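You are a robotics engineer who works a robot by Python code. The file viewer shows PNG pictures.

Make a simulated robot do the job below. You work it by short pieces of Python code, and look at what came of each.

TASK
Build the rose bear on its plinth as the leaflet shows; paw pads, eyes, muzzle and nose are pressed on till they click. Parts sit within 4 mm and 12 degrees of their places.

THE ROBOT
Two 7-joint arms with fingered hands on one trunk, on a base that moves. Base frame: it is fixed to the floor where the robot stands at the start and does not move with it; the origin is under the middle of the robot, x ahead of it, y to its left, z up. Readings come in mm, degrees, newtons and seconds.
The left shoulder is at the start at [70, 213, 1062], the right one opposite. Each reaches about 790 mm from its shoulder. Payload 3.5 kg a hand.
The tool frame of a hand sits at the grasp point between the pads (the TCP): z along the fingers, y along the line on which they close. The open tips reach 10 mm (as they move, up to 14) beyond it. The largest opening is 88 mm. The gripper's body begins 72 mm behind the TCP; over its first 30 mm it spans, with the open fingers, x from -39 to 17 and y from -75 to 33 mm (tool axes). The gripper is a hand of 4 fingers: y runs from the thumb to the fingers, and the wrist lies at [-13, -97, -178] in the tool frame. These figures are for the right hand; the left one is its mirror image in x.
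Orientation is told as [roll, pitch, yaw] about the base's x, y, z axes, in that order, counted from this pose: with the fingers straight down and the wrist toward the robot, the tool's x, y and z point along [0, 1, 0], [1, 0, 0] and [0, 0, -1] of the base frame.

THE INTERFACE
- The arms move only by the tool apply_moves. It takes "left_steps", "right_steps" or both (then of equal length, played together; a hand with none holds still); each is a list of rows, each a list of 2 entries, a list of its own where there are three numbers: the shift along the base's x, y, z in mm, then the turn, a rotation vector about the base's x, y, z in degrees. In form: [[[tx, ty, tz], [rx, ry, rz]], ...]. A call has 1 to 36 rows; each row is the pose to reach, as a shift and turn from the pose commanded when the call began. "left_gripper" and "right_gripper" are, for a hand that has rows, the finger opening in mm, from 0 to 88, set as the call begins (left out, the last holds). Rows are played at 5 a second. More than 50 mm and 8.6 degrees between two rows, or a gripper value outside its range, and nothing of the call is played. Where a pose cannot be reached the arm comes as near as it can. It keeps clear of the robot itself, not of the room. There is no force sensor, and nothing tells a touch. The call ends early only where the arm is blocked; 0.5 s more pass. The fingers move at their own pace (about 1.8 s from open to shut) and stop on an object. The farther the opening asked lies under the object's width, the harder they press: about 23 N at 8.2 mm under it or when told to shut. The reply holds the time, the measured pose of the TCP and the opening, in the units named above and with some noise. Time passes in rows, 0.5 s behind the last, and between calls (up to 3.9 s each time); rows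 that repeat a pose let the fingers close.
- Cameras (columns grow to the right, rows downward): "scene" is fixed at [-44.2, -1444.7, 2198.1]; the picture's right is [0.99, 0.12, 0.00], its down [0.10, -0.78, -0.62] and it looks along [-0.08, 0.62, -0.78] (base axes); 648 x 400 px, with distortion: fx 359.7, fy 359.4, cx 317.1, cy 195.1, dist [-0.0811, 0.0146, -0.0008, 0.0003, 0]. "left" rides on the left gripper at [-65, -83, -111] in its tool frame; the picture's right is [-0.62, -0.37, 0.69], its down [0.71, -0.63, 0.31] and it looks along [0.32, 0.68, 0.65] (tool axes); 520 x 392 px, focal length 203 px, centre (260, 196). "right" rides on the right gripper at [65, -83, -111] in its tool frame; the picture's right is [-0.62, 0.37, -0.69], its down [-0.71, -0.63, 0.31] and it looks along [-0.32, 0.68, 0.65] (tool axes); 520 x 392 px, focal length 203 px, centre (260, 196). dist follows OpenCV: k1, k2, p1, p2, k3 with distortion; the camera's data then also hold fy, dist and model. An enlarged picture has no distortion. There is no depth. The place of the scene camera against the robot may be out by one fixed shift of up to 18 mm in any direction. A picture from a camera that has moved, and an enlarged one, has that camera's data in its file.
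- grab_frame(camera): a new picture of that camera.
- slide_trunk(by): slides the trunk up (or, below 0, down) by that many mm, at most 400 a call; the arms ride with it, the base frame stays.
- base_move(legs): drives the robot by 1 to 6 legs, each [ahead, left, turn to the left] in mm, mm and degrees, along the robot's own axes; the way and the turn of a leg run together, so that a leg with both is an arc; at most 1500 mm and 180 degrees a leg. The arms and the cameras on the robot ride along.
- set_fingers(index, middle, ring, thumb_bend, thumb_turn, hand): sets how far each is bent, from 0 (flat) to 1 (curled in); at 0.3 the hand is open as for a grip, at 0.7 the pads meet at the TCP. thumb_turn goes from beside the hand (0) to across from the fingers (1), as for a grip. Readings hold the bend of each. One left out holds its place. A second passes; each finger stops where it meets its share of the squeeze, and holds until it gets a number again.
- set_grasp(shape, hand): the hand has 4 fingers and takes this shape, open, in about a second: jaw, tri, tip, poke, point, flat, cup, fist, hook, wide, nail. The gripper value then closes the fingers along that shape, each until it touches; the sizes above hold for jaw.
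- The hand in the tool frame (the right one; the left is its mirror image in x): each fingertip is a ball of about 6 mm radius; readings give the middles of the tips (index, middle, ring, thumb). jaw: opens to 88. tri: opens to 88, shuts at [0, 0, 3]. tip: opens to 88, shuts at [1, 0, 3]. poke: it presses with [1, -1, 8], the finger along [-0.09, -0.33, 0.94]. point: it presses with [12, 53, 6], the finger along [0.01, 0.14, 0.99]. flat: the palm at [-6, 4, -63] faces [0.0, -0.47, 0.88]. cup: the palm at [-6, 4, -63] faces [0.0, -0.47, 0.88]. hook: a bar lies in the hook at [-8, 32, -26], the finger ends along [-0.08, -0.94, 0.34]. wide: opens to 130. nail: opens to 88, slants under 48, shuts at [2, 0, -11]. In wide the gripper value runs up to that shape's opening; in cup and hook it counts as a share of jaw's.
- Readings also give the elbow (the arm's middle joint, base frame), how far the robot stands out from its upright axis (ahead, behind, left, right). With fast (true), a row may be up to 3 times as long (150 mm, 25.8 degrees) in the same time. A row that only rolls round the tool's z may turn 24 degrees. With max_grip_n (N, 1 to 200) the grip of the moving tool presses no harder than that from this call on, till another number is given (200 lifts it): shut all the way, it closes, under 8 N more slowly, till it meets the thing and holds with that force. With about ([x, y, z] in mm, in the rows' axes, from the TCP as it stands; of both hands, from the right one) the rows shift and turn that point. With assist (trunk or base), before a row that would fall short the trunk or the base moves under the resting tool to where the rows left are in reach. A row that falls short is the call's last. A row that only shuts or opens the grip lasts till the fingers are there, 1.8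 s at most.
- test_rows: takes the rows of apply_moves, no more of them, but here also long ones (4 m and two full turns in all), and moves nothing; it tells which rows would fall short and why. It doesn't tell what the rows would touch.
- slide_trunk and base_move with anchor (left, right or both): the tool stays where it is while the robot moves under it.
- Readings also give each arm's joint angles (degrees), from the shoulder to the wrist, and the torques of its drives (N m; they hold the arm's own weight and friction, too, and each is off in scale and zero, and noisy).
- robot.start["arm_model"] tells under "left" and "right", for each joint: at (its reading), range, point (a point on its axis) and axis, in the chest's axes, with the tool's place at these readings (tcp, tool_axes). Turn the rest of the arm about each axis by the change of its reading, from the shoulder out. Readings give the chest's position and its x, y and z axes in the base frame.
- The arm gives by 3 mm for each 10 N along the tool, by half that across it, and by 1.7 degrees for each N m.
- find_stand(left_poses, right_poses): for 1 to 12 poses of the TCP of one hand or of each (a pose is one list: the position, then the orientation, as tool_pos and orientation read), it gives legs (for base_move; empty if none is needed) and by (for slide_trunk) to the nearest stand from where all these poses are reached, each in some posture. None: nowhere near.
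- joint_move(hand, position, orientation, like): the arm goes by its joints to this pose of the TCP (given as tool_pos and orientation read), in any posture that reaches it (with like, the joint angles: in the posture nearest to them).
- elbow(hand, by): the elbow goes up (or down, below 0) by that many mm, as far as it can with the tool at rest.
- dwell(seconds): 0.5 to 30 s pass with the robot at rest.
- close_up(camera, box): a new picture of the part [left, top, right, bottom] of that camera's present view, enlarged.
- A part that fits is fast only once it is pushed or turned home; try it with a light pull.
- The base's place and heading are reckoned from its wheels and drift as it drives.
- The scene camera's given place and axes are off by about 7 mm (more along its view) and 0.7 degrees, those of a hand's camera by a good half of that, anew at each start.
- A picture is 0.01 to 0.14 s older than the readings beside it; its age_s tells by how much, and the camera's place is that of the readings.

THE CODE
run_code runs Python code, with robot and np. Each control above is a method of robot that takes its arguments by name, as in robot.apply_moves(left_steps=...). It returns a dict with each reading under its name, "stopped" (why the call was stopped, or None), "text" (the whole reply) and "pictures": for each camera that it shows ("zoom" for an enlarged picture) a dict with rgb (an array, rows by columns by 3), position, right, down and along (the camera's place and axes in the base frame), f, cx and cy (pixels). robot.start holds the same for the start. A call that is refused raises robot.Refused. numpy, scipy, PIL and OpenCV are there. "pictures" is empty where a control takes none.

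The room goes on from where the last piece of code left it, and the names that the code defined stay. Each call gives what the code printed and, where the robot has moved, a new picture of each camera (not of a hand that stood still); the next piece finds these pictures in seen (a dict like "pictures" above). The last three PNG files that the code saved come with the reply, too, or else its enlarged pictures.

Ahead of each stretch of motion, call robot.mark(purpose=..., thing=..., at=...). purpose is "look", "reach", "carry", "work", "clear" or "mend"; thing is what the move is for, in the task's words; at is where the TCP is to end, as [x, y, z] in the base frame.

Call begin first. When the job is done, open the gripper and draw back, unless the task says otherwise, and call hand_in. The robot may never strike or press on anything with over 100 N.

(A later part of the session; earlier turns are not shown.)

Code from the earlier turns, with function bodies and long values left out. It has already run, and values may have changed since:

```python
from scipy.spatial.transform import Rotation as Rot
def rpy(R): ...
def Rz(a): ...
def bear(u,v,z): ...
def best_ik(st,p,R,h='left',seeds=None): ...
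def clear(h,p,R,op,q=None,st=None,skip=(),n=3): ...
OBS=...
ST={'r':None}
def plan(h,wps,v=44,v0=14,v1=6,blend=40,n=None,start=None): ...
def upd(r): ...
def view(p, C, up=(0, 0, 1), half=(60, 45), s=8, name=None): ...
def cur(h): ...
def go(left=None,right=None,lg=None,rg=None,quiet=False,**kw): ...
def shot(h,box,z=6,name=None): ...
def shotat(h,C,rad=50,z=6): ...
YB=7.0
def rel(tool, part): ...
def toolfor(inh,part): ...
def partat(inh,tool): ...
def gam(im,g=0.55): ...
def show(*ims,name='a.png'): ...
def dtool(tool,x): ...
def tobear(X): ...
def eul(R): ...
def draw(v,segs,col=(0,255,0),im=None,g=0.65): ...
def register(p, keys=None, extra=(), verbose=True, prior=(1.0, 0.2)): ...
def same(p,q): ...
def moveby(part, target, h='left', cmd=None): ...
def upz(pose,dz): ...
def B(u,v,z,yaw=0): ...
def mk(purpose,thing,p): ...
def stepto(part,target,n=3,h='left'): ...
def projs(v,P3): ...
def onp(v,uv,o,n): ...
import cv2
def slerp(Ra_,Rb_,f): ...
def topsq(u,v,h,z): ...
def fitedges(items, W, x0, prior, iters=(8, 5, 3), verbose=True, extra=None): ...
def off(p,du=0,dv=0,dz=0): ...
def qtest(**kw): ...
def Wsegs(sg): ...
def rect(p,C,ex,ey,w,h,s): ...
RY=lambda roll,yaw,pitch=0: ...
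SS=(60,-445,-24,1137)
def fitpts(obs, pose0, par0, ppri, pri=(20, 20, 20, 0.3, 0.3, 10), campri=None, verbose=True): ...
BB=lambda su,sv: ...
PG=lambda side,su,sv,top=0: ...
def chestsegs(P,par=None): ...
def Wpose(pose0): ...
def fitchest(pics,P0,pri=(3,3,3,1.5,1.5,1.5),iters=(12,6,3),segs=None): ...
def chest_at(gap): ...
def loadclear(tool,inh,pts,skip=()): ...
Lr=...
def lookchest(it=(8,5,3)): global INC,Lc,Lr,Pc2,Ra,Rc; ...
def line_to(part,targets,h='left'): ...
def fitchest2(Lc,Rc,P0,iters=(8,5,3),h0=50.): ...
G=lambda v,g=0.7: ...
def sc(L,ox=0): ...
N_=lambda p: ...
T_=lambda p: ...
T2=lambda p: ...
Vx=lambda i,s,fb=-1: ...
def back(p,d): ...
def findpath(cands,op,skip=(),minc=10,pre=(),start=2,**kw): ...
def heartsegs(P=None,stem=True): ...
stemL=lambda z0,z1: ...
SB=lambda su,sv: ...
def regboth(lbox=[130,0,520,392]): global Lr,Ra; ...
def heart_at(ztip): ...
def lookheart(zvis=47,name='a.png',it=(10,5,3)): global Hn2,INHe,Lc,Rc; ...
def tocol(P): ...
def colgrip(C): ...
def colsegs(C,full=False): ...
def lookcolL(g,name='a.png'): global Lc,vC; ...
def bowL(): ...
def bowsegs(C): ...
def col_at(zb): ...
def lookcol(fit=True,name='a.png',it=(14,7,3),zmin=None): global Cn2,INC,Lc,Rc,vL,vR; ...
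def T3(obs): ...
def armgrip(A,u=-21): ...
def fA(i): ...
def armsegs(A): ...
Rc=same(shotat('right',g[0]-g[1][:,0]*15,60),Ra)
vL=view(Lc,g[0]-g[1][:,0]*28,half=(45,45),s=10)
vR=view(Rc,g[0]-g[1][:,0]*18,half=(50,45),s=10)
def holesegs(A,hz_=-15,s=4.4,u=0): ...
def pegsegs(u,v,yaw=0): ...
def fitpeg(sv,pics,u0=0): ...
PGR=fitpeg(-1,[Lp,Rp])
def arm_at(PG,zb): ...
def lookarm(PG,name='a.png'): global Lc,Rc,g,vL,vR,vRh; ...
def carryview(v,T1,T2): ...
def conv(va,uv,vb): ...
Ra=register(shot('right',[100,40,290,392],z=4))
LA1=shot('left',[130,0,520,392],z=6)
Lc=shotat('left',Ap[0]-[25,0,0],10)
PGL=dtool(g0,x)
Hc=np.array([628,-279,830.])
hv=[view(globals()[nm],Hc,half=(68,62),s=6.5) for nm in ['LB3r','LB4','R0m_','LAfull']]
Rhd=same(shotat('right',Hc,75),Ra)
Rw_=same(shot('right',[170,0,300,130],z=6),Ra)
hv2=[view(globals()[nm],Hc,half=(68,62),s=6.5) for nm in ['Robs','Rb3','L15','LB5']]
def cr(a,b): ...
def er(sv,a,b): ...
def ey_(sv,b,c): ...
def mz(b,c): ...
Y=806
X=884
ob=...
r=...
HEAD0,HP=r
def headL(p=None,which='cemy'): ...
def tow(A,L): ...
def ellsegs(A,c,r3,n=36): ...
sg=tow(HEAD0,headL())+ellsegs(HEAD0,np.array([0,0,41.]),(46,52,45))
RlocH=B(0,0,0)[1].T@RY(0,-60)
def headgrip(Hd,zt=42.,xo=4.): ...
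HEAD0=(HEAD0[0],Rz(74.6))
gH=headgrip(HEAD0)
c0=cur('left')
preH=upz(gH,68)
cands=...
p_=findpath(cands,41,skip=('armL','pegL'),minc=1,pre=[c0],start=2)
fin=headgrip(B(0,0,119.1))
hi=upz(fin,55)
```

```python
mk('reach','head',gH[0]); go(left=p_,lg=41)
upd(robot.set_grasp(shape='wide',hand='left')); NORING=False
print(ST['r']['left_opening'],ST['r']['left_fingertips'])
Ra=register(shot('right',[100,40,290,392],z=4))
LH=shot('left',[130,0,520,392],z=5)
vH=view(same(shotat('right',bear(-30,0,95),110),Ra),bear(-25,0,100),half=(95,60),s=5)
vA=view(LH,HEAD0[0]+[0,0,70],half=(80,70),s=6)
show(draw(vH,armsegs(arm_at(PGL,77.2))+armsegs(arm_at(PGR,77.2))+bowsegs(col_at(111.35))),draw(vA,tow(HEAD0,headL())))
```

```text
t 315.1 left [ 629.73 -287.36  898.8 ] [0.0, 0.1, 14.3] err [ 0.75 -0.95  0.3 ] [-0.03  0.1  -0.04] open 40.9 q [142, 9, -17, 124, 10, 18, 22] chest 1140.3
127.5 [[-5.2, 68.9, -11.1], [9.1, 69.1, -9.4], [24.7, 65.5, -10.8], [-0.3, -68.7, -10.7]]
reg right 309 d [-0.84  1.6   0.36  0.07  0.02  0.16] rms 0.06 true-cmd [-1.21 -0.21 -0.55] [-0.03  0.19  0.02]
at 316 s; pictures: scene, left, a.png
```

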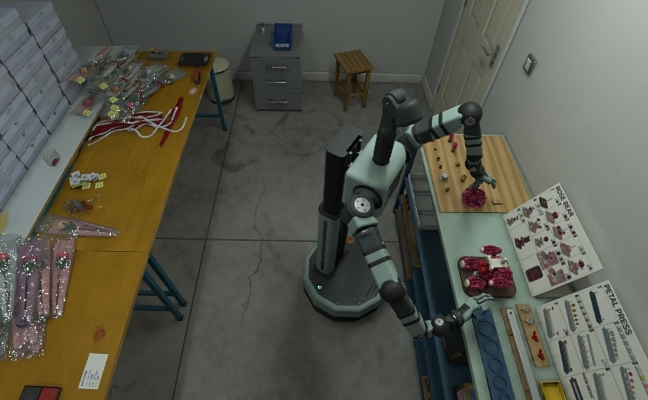

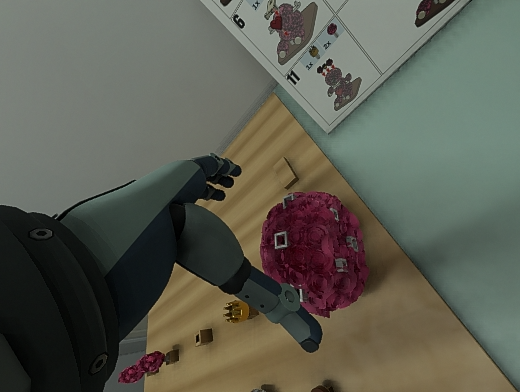

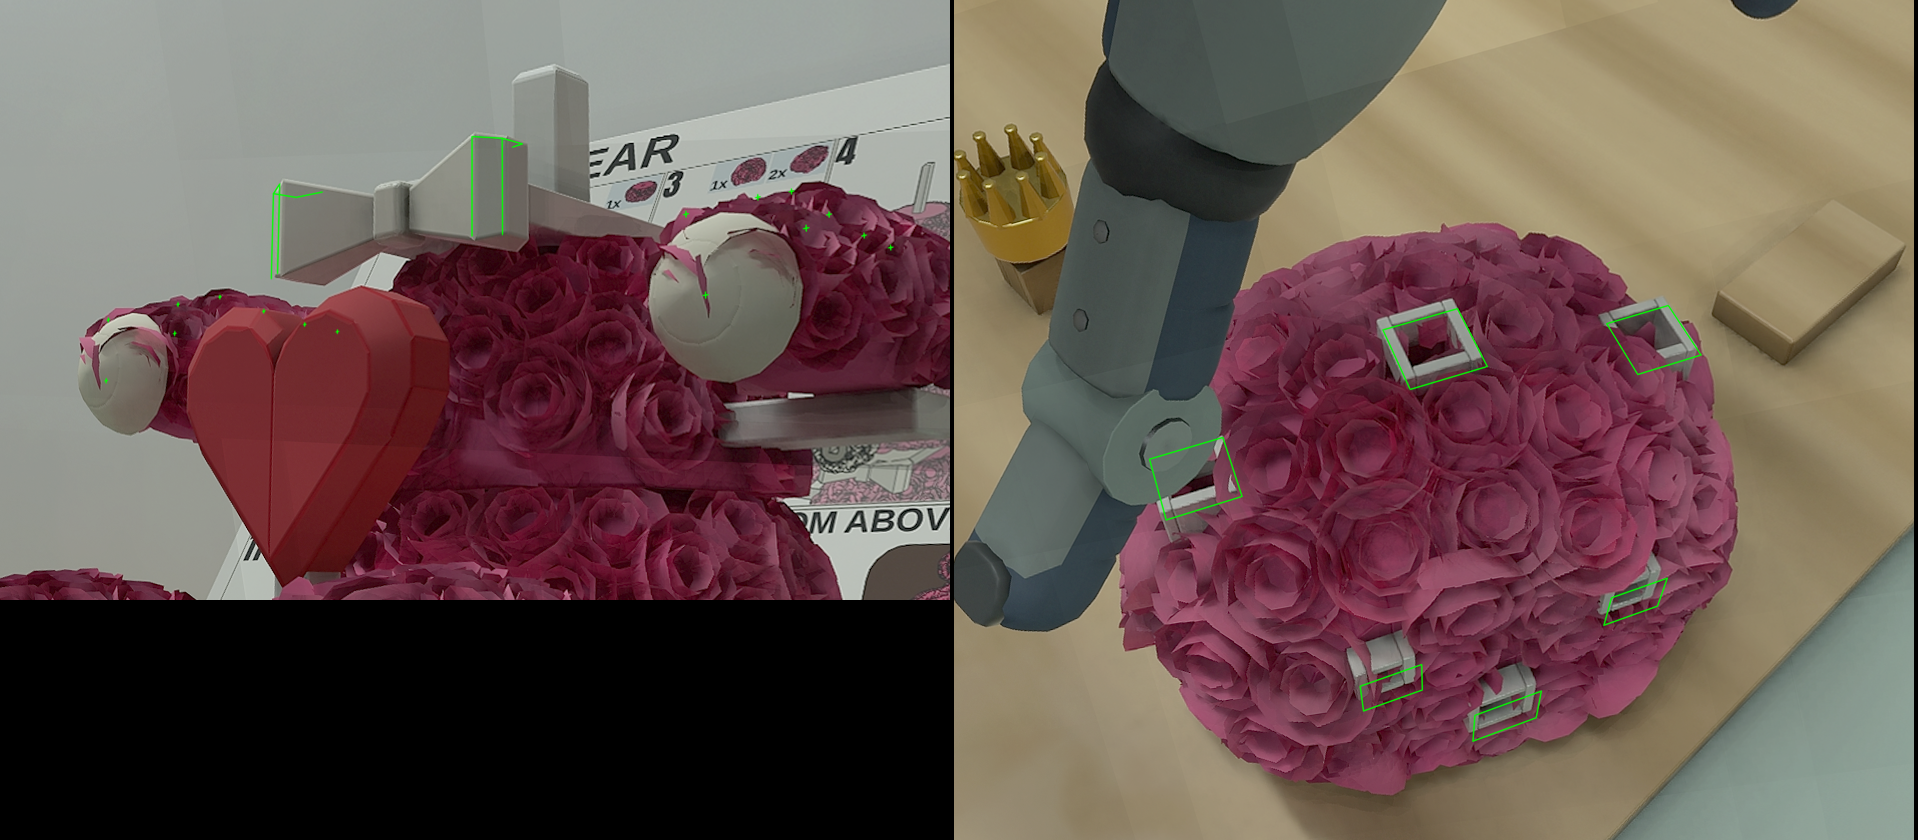

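```python
o=954
def intool(v,uv,T,x0): 
    P=onp(v,uv,T[0]+T[1][:,0]*x0,T[1][:,0]); return np.round(T[1].T@(P-T[0]),1)
T=LH['tool']
print('IP',intool(vA,(1167-o,447),T,-10),'MCP',intool(vA,(1188-o,135),T,0),'inner edge',[intool(vA,u,T,0).tolist() for u in [(1258-o,222),(1230-o,350),(1143-o,503),(1085-o,615)]])
vt=view(LA1,LA1['tool'][0]+LA1['tool'][1]@np.array([0,0,-25]),up=-LA1['tool'][1][:,2],half=(60,55),s=7)
vw=view(LH,T[0]+T[1]@np.array([0,0,-25]),up=-T[1][:,2],half=(85,55),s=7)
def grid(T,x0=0):
    L=[((x0,y,-70),(x0,y,10)) for y in range(-70,71,10)]+[((x0,-70,z),(x0,70,z)) for z in range(-70,11,10)]
    return tow(T,L)
# side views of the planes x=0 (thumb) and x=-5 (index)
rt=rect(LH,T[0]+T[1]@np.array([0,0,-30]),T[1][:,1],T[1][:,2],170,100,8)
rt2=rect(LA1,LA1['tool'][0]+LA1['tool'][1]@np.array([0,0,-30]),LA1['tool'][1][:,1],LA1['tool'][1][:,2],170,100,8)
def addgrid(im):
    im=gam(im).copy()
    for y in range(-80,81,10): cv2.line(im,(int((y+85)*8),0),(int((y+85)*8),800),(0,255,0) if y%50==0 else (120,120,120),1)
    for z in range(-80,21,10): cv2.line(im,(0,int((z+80)*8)),(1360,int((z+80)*8)),(0,255,0) if z%50==0 else (120,120,120),1)
    return im
show(np.vstack([addgrid(rt),addgrid(rt2)]))
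ob=[(vA,1,[(cr(1,1),(1376-o,318)),(cr(1,-1),(1453-o,299)),(cr(-1,-1),(1482-o,355)),(cr(-1,1),(1404-o,378)),(er(-1,1,1),(1600-o,316)),(er(-1,1,-1),(1662-o,297)),(er(-1,-1,-1),(1697-o,343)),(er(1,-1,1),(1163-o,510)),(er(1,-1,-1),(1238-o,486)),(ey_(1,-1,1),(1416-o,653)),(ey_(1,1,1),(1354-o,675)),(ey_(-1,-1,1),(1661-o,567)),(mz(-1,1),(1536-o,681)),(mz(-1,-1),(1532-o,709))])]
r=fitpts(ob,HEAD0,HP,[0.3]*12,pri=(4,4,1.5,0.5,0.5,2))
```

```text
IP [-10.  -56.2 -28. ] MCP [  0.  -39.6 -47.6] inner edge [[0.0, -33.6, -32.8], [0.0, -40.2, -19.0], [0.0, -55.7, -7.4], [0.0, -66.9, 2.2]]
pose [ 628.32 -281.12  788.76] [-0.07  0.3  74.59] sd [0.38 0.44 0.66 0.32 0.23 0.16]
par [ 89.14   6.29  39.92  74.21   6.01 -36.74  20.88  57.26   4.92 -36.72  26.69   6.28] sd [0.23 0.07 0.17 0.22 0.07 0.2  0.13 0.28 0.1  0.24 0.29 0.16] cam [-0. -0. -0.]
res max 2.9 rms 0.86
at 316 s; pictures: a.png
```

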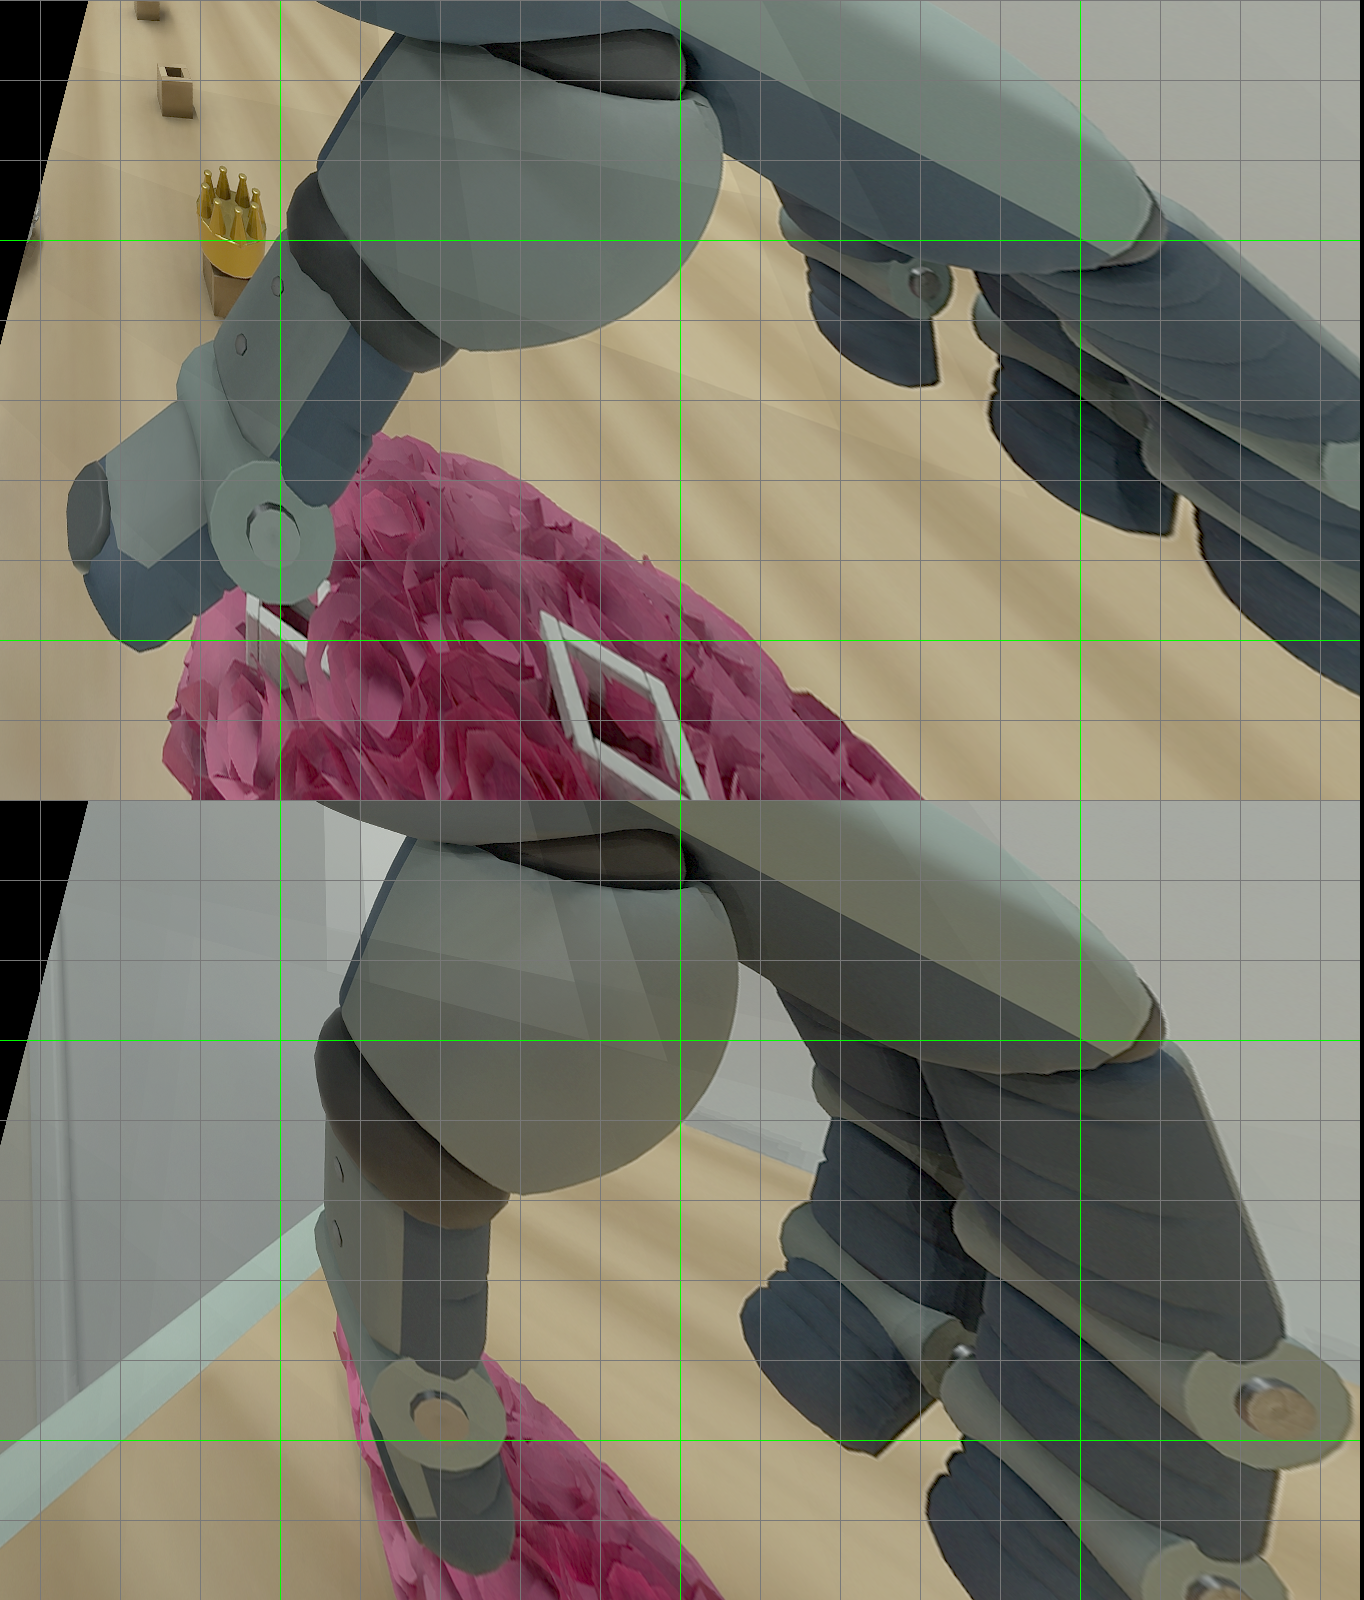

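```python
HEADp=(r[0][0],Rz(74.6)); HP=r[1]
print(ST['r']["left joints allow a turn about the tool's z of"])
print(np.round(RY(15,0),2),np.round(RY(0,0,15),2))
from scipy.spatial.transform import Rotation as Rot
def RH_(az,tilt):  # head-frame tool orientation: az from the face, wrist leaning to the thumb side by tilt
    R=B(0,0,0)[1].T@RY(0,az); return R@Rot.from_euler('x',-tilt,degrees=True).as_matrix()
print(np.round(RH_(0,15),2))
for az in (0,-10,-20,180,170,-170):
    for tilt in (0,12):
        R=RH_(az,tilt)
        a=best_ik(SS,HEADp[0]+[0,0,45],HEADp[1]@R); b=best_ik(SS,bear(0,0,165),B(0,0,0)[1]@R); c=best_ik(SS,bear(0,0,215),B(0,0,0)[1]@R)
        print(az,tilt,a,b,c)
```

```text
Traceback (most recent call last):
  File "code253", line 2, in <module>
    print(ST['r']["left joints allow a turn about the tool's z of"])
          ~~~~~~~^^^^^^^^^^^^^^^^^^^^^^^^^^^^^^^^^^^^^^^^^^^^^^^^^^
KeyError: "left joints allow a turn about the tool's z of"
at 316 s; pictures: none, as the robot has not moved
```

```python
from scipy.spatial.transform import Rotation as Rot
def RH_(az,tilt):
    R=B(0,0,0)[1].T@RY(0,az); return R@Rot.from_euler('x',-tilt,degrees=True).as_matrix()
print(np.round(RH_(0,15),2)); print([j['range'] for j in robot.start['arm_model']['left']['joints']] if 'joints' in robot.start['arm_model']['left'] else robot.start['arm_model']['left'].keys())
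def fm(a):
    try: return (round(float(a[0]),1),np.round(a[1]).astype(int).tolist())
    except Exception: return a
for az in (0,-10,-20,180,-160):
    for tilt in (0,12):
        R=RH_(az,tilt)
        a=best_ik(SS,HEADp[0]+[0,0,45],HEADp[1]@R); b=best_ik(SS,bear(0,0,165),B(0,0,0)[1]@R); c=best_ik(SS,bear(0,0,215),B(0,0,0)[1]@R)
        print(az,tilt,fm(a),fm(b),fm(c))
```

```text
[[ 0.    0.97  0.26]
 [ 1.    0.    0.  ]
 [ 0.    0.26 -0.97]]
dict_keys(['at', 'range', 'point', 'axis', 'slides', 'tcp', 'tool_axes'])
0 0 (28.5, [119, 14, 11, 99, 56, -13, 75]) (3.3, [115, -20, 35, 49, 60, -21, 11]) (1.9, [121, -21, 32, 48, 60, -30, 10])
0 12 (24.1, [114, 2, 8, 96, 60, -17, 81]) (3.7, [115, -19, 42, 57, 67, -2, 15]) (3.1, [122, -20, 41, 57, 67, -9, 13])
-10 0 (29.4, [121, 16, 11, 104, 55, -5, 69]) (10.0, [117, -13, 41, 58, 56, -13, 4]) (9.0, [123, -14, 40, 56, 57, -21, 2])
-10 12 (24.9, [116, 4, 9, 103, 59, -6, 78]) (11.2, [117, -12, 46, 68, 61, 6, 10]) (11.1, [124, -12, 46, 68, 61, -1, 8])
-20 0 (30.8, [123, 18, 12, 108, 53, 4, 61]) (15.5, [118, -8, 44, 64, 51, -9, -4]) (14.8, [124, -8, 43, 63, 52, -16, -5])
-20 12 (25.7, [117, 6, 9, 109, 58, 5, 74]) (17.8, [119, -5, 47, 76, 53, 10, 2]) (17.9, [125, -5, 48, 75, 54, 4, 1])
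180 0 (46.3, [124, 51, 3, 83, -5, -51, -117]) (-1, None) (-1, None)
180 12 (53.4, [115, 58, 11, 74, -14, -62, -114]) (-1, None) (-1, None)
-160 0 (38.9, [131, 59, 5, 92, 5, -36, -109]) (-1, None) (-1, None)
-160 12 (43.3, [127, 68, 9, 88, -3, -43, -110]) (-1, None) (-1, None)
at 316 s; pictures: none, as the robot has not moved
```

```python
RlocH=B(0,0,0)[1].T@RY(0,-57)
def headgrip(Hd,zc=41.):
    R=Hd[1]@RlocH; return (Hd[0]+Hd[1]@np.array([0,0,zc])-R@np.array([4,4,3.]),R)
gt=headgrip(HEADp); tgt=moveby(LH['tool'],gt); print(tgt[0],rpy(tgt[1]))
rows=plan('left',[(upz(tgt,40)[0],tgt[1]),tgt],v=22,v0=12,v1=5,blend=20)
mk('reach','head',tgt[0]); go(left=rows)
LH2=shot('left',[150,100,480,392],z=5); vA2=view(LH2,HEADp[0]+[0,0,50],half=(80,70),s=6)
print(rel(LH2['tool'],(HEADp[0]+[0,0,41],HEADp[1]))[0],ST['r']['left_opening'])
show(draw(vA2,tow(HEADp,headL())))
```

```text
[ 625.3  -285.47  832.19] [-0.04 -0.14 17.69]
t 317.4 left [ 626.42 -285.48  831.7 ] [0.0, -0.2, 17.1] err [ 1.12 -0.01 -0.49] [ 0.06 -0.05 -0.33] open 130.1 q [128, 10, -13, 120, 13, 27, 30] chest 1140.3
[3.4  3.47 2.4 ] 130.1
at 317 s; pictures: scene, left, a.png
```

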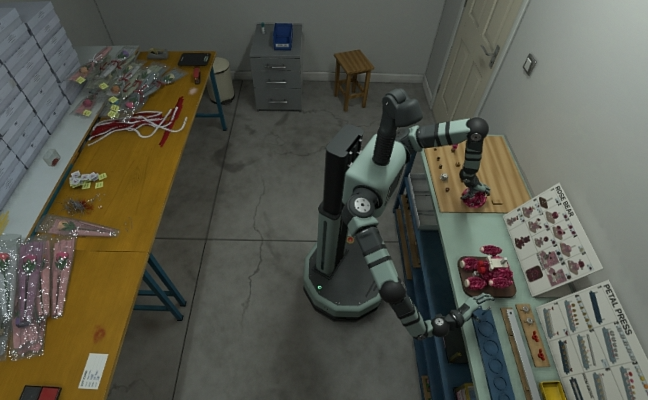

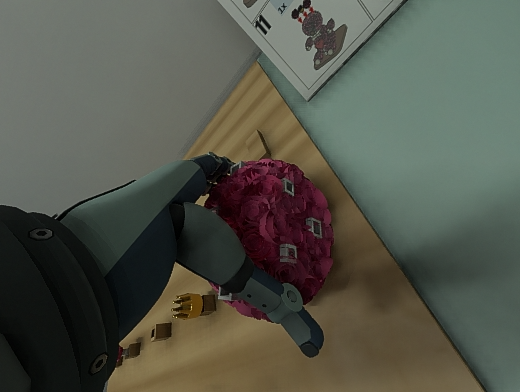

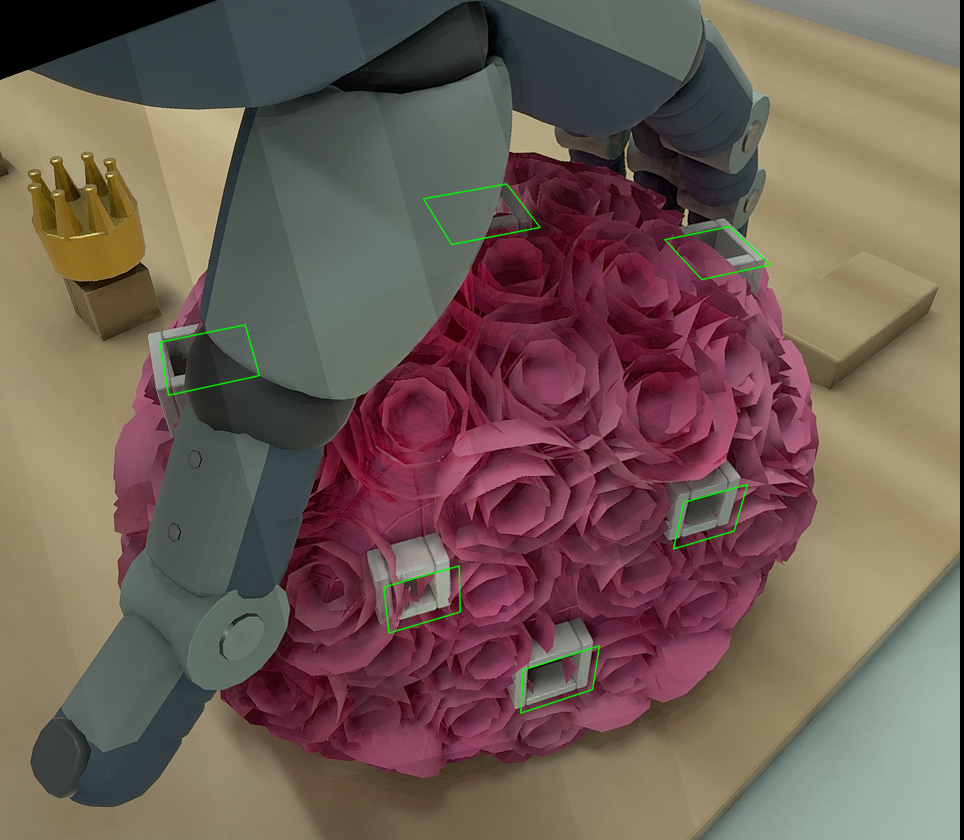

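```python
c0=cur('left'); mk('reach','head',c0[0]); go(left=[c0]*5,lg=0,max_grip_n=8); print(ST['r']['left_fingertips'],ST['r']['left_bend'])
LH3=shot('left',[150,100,480,392],z=5); vA3=view(LH3,HEADp[0]+[0,0,50],half=(65,60),s=8)
show(draw(vA3,tow(HEADp,headL())))
```

```text
t 319.5 left [ 627.92 -285.57  833.3 ] [0.1, -0.7, 17.1] err [ 2.62 -0.1   1.11] [ 0.31 -0.49 -0.32] open 103.7 q [128, 10, -13, 121, 13, 27, 30] chest 1140.3
[[-4.8, 55.8, -2.0], [9.6, 54.8, 0.0], [23.0, 53.8, -1.5], [-0.9, -60.3, -4.2]] [0.27, 0.27, 0.27, 0.0, 1.0]
at 320 s; pictures: scene, left, a.png
```

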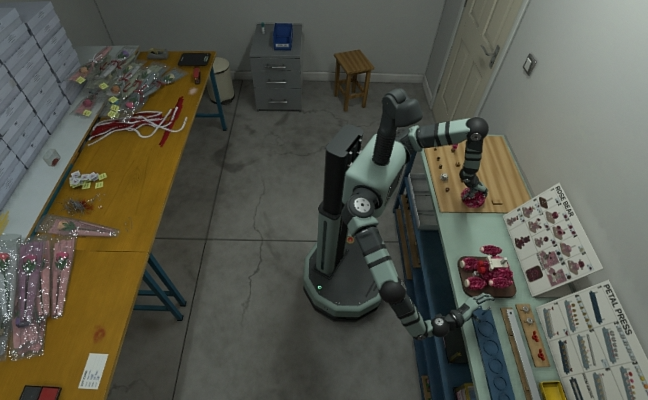

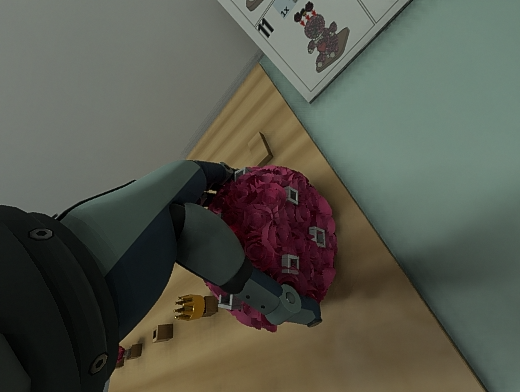

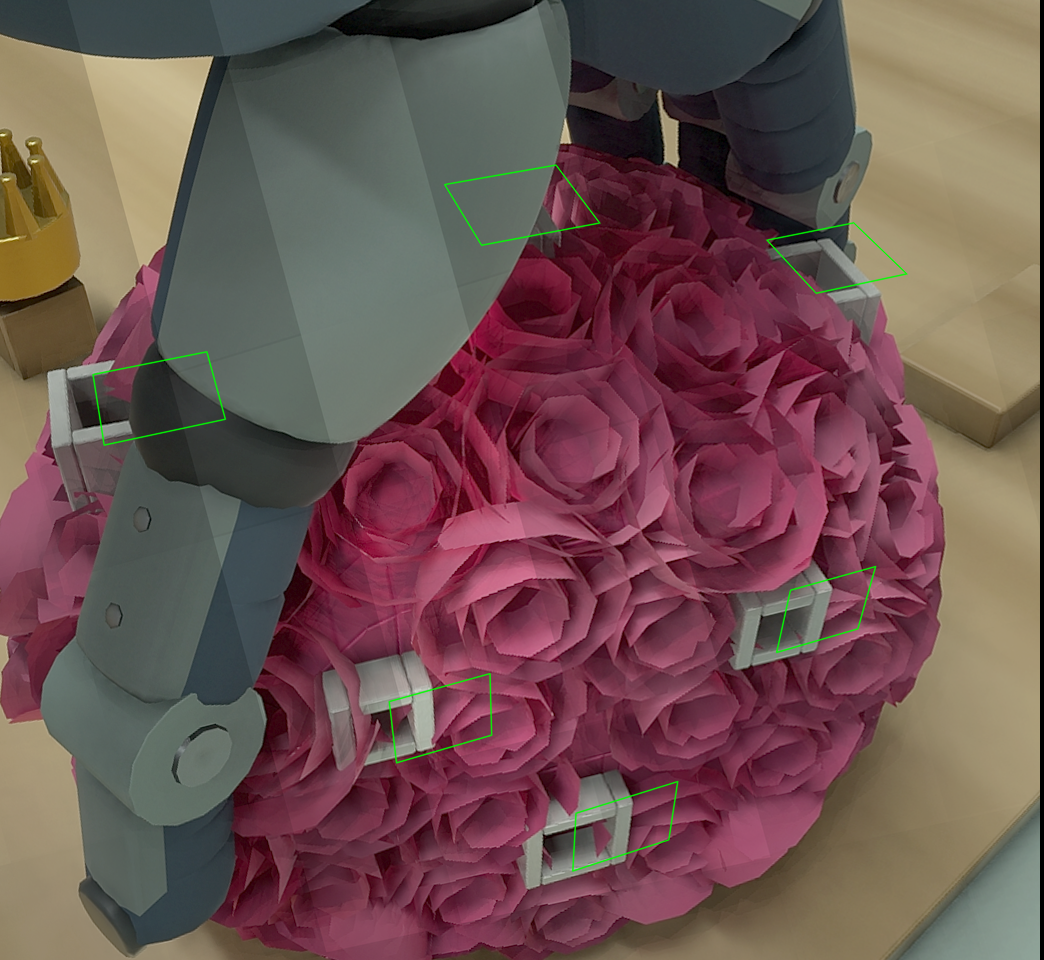

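```python
ob=[(vA3,1.5,[(ey_(1,-1,1),(428,683)),(ey_(1,-1,-1),(433,746)),(ey_(1,1,-1),(345,771)),(ey_(-1,-1,1),(832,582)),(ey_(-1,-1,-1),(818,644)),(ey_(-1,1,1),(746,605)),(ey_(-1,1,-1),(734,669)),(mz(-1,1),(632,795)),(mz(-1,-1),(624,858)),(mz(1,-1),(527,888)),(er(1,1,1),(47,372)),(er(1,-1,1),(54,447)),(er(-1,1,-1),(831,238)),(er(-1,-1,-1),(881,291))])]
r=fitpts(ob,HEADp,HP,[0.2]*12,pri=(6,6,2,2,2,4)); INH_=rel(LH3['tool'],r[0]); print(INH_[0]+INH_[1]@np.array([0,0,41.]))
OBS.pop('head')
sphH=[(0,0,42,48),(0,12,42,46),(0,-12,42,46),(0,0,8,9),(20,0,8,9),(-20,0,8,9),(0,22,8,9),(0,-22,8,9)]
c0=cur('left'); tE=toolfor(INH_,B(0,0,182))
cands=[[upz(c0,50),(np.array([640,-470,tE[0][2]-25]),slerp(c0[1],tE[1],0.55)),(off(tE,0,70,6)[0],tE[1]),tE]]
p_=findpath(cands,104,minc=8,start=1,v=42,v0=8,v1=8); print([loadclear(p,INH_,sphH) for p in p_])
```

```text
pose [ 623.23 -280.61  788.64] [ 0.54  0.68 73.  ] sd [0.28 0.47 0.41 0.41 0.2  0.19]
par [ 89.14   6.29  40.01  74.15   6.21 -36.68  21.05  57.34   4.81 -36.58  26.67   6.3 ] sd [0.2  0.2  0.16 0.18 0.12 0.18 0.11 0.18 0.06 0.19 0.19 0.1 ] cam [ 0. -0.  0.]
res max 4.7 rms 1.25
[ 6.17 -1.81  3.12]
0 16 (68.2, 'board', 18) [(50.5, 'board', 18)] (True, 'test: every row is in reach')
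[(4.2, 'board'), (21.9, 'board'), (50.6, 'board'), (73.0, 'board'), (94.9, 'board'), (113.6, 'pad1'), (109.4, 'pad1'), (106.0, 'pad1'), (91.6, 'armL'), (76.4, 'armL'), (69.4, 'armL'), (53.0, 'post'), (33.5, 'post'), (25.4, 'post'), (22.5, 'post'), (21.8, 'post')]
at 320 s; pictures: scene
```

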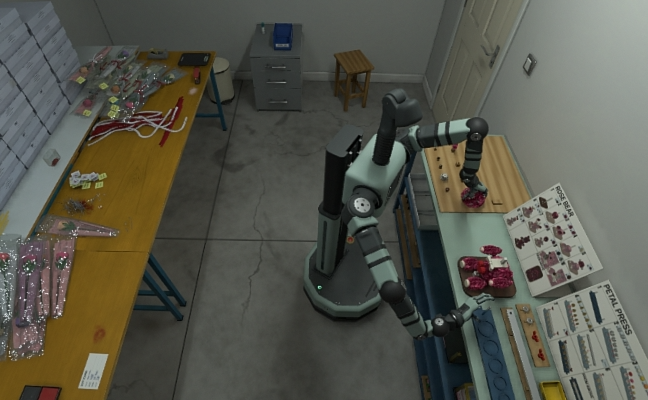

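```python
mk('carry','head',p_[-1][0]); go(left=p_[:2]); print(ST['r']['left_fingertips'])
LH4=shot('left',[150,100,480,392],z=5); g=partat(INH_,LH4['tool']); vA4=view(LH4,g[0]+[0,0,50],half=(65,60),s=8)
show(draw(vA4,tow(g,headL())))
```

```text
t 320.4 left [ 625.22 -284.78  858.7 ] [0.1, -0.4, 17.1] err [-0.08  0.69  1.16] [ 0.22 -0.21 -0.32] open 104.7 q [133, 9, -14, 123, 12, 24, 28] chest 1140.2
[[-4.7, 53.7, -1.1], [9.6, 52.7, 2.0], [23.4, 51.1, -1.1], [-1.8, -60.3, -4.4]]
at 320 s; pictures: scene, left, a.png
```

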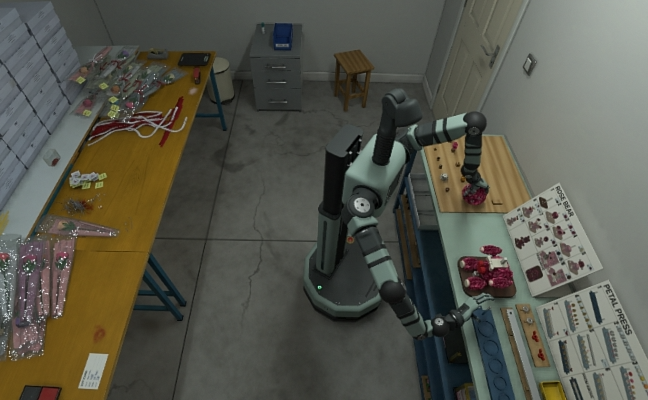

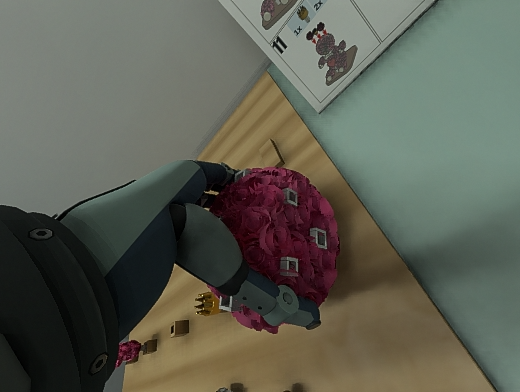

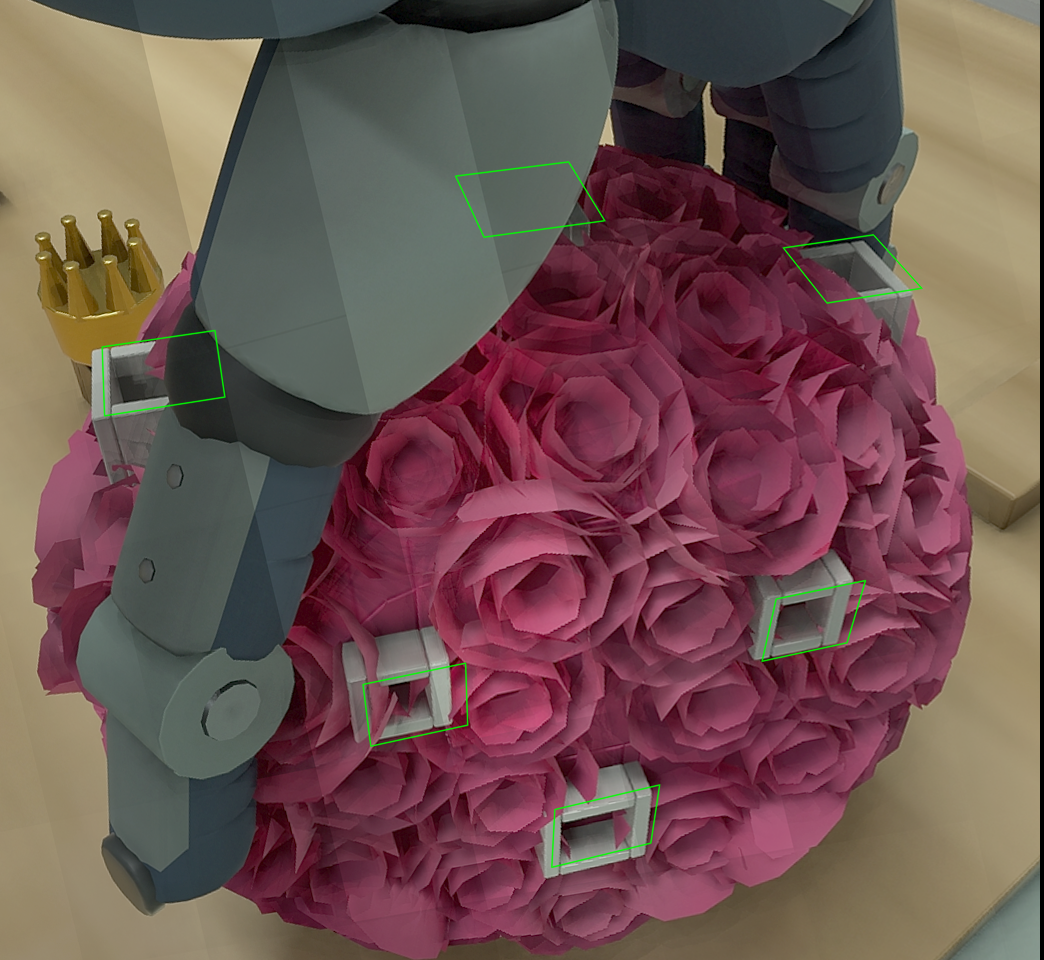

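```python
mk('carry','head',p_[-1][0]); go(left=p_[2:]); print(ST['r']['left_fingertips'])
def lookhead(name='a.png'):
    global g,Lc,Rc,vL,vR
    regboth(); g=partat(INH_,Lr['tool']); print('pred',tobear(g[0]),eul(g[1]))
    Lc=same(shotat('left',g[0]+g[1]@np.array([-20,0,50]),65),Lr); Rc=same(shotat('right',g[0]+g[1]@np.array([-10,0,30]),75),Ra)
    vL=view(Lc,g[0]+g[1]@np.array([-20,0,50]),half=(60,55),s=8); vR=view(Rc,g[0]+g[1]@np.array([-10,0,28]),half=(60,55),s=8)
    sg=tow(g,headL())+holesegs(g,0,6.3)+Wsegs(topsq(0,0,5.89,152.5))
    show(draw(vL,sg),draw(vR,sg),name=name)
lookhead()
```

```text
t 324.5 left [ 653.48 -688.46 1022.1 ] [0.2, -1.5, -50.8] err [ 3.03  0.63 -0.51] [-0.13  0.12 -0.2 ] open 102.1 q [135, -10, 10, 75, -8, -21, -7] chest 1140.2
[[-6.0, 53.2, 0.2], [9.3, 52.1, 1.9], [22.6, 48.1, 1.0], [-0.4, -61.5, -4.6]]
reg right 296 d [-1.03  1.09 -0.13  0.03 -0.03  0.15] rms 0.06 true-cmd [-1.33 -0.78 -0.77] [-0.    0.19  0.02]
reg left 232 d [-0.33  2.25 -1.4  -0.02  0.08 -0.02] rms 0.05 true-cmd [ 1.42  2.85 -1.61] [-0.11  0.16 -0.11]
pred [  1.56   2.62 180.37] [-0.09  0.17 -0.11]
at 324 s; pictures: scene, left, a.png
```

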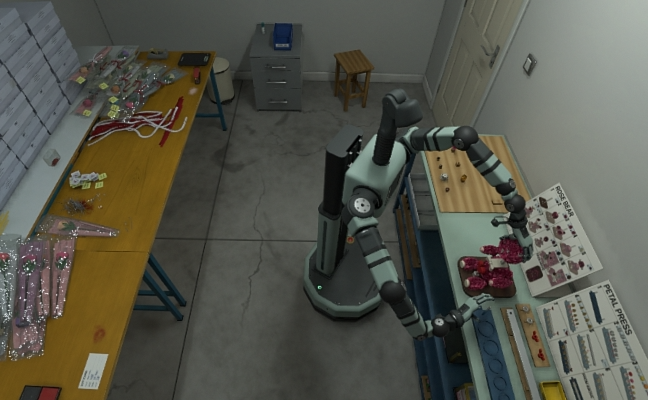

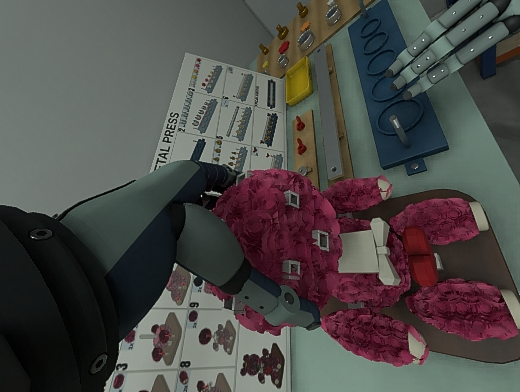

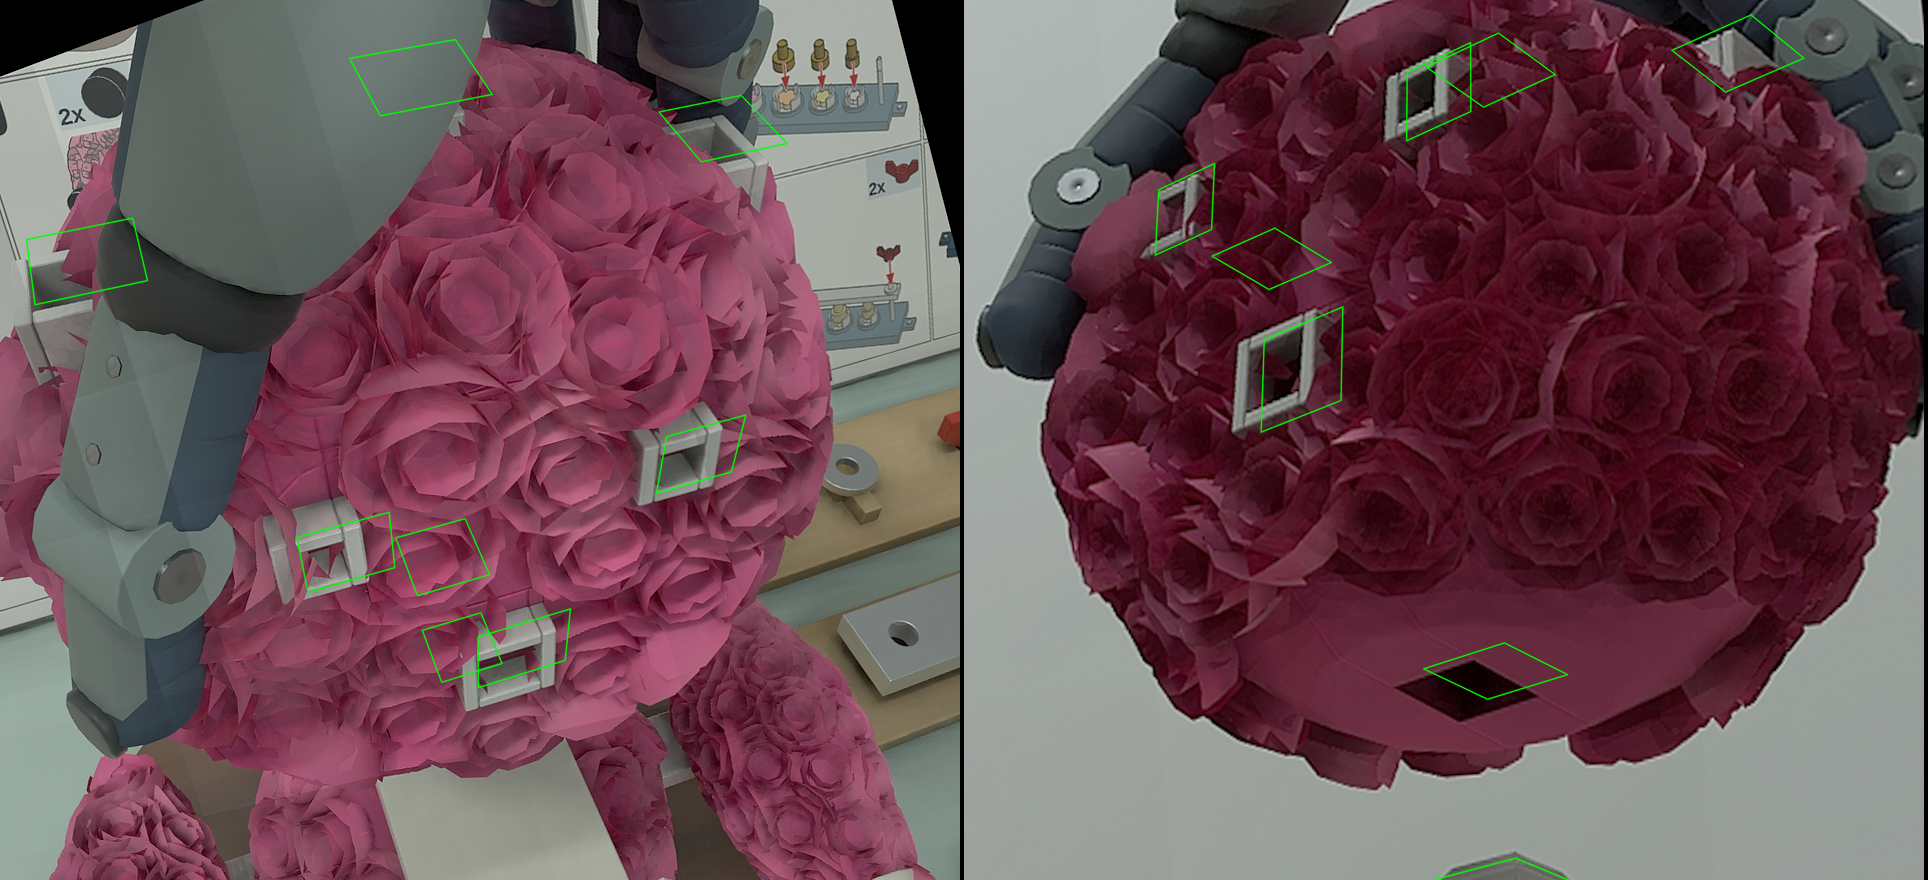

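```python
o=964
def hl(a,b): return lambda p:(a*p[12],b*p[12],p[13])
ob=[(vL,1.5,[(ey_(1,-1,1),(361,527)),(ey_(1,-1,-1),(367,580)),(ey_(1,1,-1),(281,603)),(ey_(-1,-1,1),(721,424)),(ey_(-1,-1,-1),(709,483)),(ey_(-1,1,1),(642,446)),(ey_(-1,1,-1),(636,505)),(mz(-1,1),(555,626)),(mz(-1,-1),(553,683)),(mz(1,-1),(467,711)),(er(1,-1,1),(27,327)),(er(-1,1,-1),(722,116)),(er(-1,-1,-1),(767,163))]),
    (vR,1.2,[(hl(-1,1),(1393-o,687)),(hl(-1,-1),(1473-o,659)),(hl(1,-1),(1538-o,693)),(hl(1,1),(1461-o,722)),(mz(1,-1),(1232-o,436)),(mz(1,1),(1237-o,343)),(mz(-1,1),(1315-o,309)),(mz(-1,-1),(1313-o,402)),(ey_(-1,1,-1),(1386-o,148)),(ey_(-1,1,1),(1387-o,79)),(ey_(-1,-1,1),(1449-o,50))])]
r=fitpts(ob,g,list(HP)+[6.35,0],[0.3]*12+[0.2,1.5],pri=(6,6,4,4,4,4))
Hn=r[0]; HP2=r[1]; print(tobear(Hn[0]),eul(Hn[1]))
```

```text
pose [ 651.65 -679.79  974.69] [-0.93  2.74  4.27] sd [0.24 0.22 0.31 0.17 0.38 0.17]
par [ 89.14   6.29  39.4   73.99   6.04 -35.95  20.97  57.39   4.87 -36.42  26.8    6.38   6.3   -1.18] sd [0.3  0.3  0.26 0.22 0.17 0.3  0.07 0.2  0.05 0.19 0.2  0.06 0.07 0.28] cam [ 0. -0.  0. -0.  0. -0.]
res max 3.9 rms 1.13
[ -2.08   4.22 178.21] [-0.93  2.74 -1.06]
at 324 s; pictures: none, as the robot has not moved
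```

```python
dz=HP2[13]; HP=HP2[:12].copy(); HP[[0,3,7,10]]-=dz; HHS=HP2[12]
Hn=(Hn[0]+Hn[1][:,2]*dz,Hn[1]); INH_=rel(Lr['tool'],Hn)
def headfit(g,Lc,Rc,hole=True,it=(14,7,3),prior=(2,2,2,2,2,2)):
    p=HP; Ls=[]; Rs=[]
    for f in (lambda b,c:ey_(1,b,c)(p),lambda b,c:ey_(-1,b,c)(p),lambda b,c:mz(b,c)(p)):
        Ls+=[(f(-1,0.8),f(-1,-0.8)),(f(-0.8,-1),f(0.8,-1))]
    Ls+=[(er(-1,0.8,-1)(p),er(-1,-0.8,-1)(p))]
    for f in (lambda b,c:ey_(-1,b,c)(p),lambda b,c:mz(b,c)(p)):
        Rs+=[(f(1,0.8),f(1,-0.8)),(f(-0.8,1),f(0.8,1))]
    if hole: Rs+=[((-HHS,HHS*.8,0),(-HHS,-HHS*.8,0)),((-HHS*.8,-HHS,0),(HHS*.8,-HHS,0))]
    x=fitedges([(Lc,Ls),(Rc,Rs)],Wpose(g),np.zeros(6),prior,it)
    return dtool(g,x)
def lookhead(name='a.png',hole=True,it=(14,7,3)):
    global g,Lc,Rc,vL,vR,Hn,INH_
    regboth(); g=partat(INH_,Lr['tool']); print('pred',tobear(g[0]),eul(g[1]))
    Lc=same(shotat('left',g[0]+g[1]@np.array([-20,0,50]),65),Lr); Rc=same(shotat('right',g[0]+g[1]@np.array([-10,0,30]),75),Ra)
    vL=view(Lc,g[0]+g[1]@np.array([-20,0,50]),half=(60,55),s=8); vR=view(Rc,g[0]+g[1]@np.array([-10,0,28]),half=(60,55),s=8)
    Hn=headfit(g,Lc,Rc,hole,it); INH_=rel(Lr['tool'],Hn); print('fit',tobear(Hn[0]),eul(Hn[1]))
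    sg=tow(Hn,headL(which='emy'))+holesegs(Hn,0,6.3)+Wsegs(topsq(0,0,5.89,152.5))
    show(draw(vL,sg),draw(vR,sg),name=name)
print(tobear(headfit(Hn,Lc,Rc,it=(6,3))[0]),tobear(Hn[0]))
rows=stepto(Hn,B(0,0,157.5),n=3); mk('carry','head',rows[-1][0]); go(left=rows); lookhead()
```

```text
fit [ 0.05  0.18  0.19  0.15 -0.29  0.  ] sd [0.21 0.27 0.19 0.2  0.23 0.19] res [-0.6 -0.4  1.2  0.   1.  -1.4 -2.2 -0.8  1.  -0.8  0.3  0.5  0.7]
[ -2.07   4.38 177.22] [ -2.13   4.21 177.04]
t 325.5 left [ 653.   -694.16 1002.9 ] [3.1, -2.1, -50.0] err [ 2.13 -0.06  0.12] [ 0.12  0.16 -0.34] open 102.2 q [134, -13, 10, 76, -5, -17, -6] chest 1140.2
reg right 297 d [-0.91  1.2  -0.13  0.02 -0.02  0.11] rms 0.06 true-cmd [-1.25 -0.67 -0.72] [-0.    0.18  0.03]
reg left 236 d [-0.53  2.25 -1.29  0.04  0.06  0.01] rms 0.05 true-cmd [ 0.82  2.19 -0.96] [ 0.08  0.26 -0.31]
pred [ -0.74  -0.5  158.05] [ 0.2   0.09 -0.19]
fit [-0.02  0.18 -0.09  0.17 -0.17 -0.04] sd [0.17 0.26 0.16 0.19 0.19 0.19] res [-0.7 -0.2  0.7 -0.2  0.9 -1.  -2.8 -0.5  1.3 -1.   0.3  0.5  0.4]
fit [ -0.74  -0.32 157.96] [ 0.35 -0.1  -0.23]
at 325 s; pictures: scene, left, a.png
```

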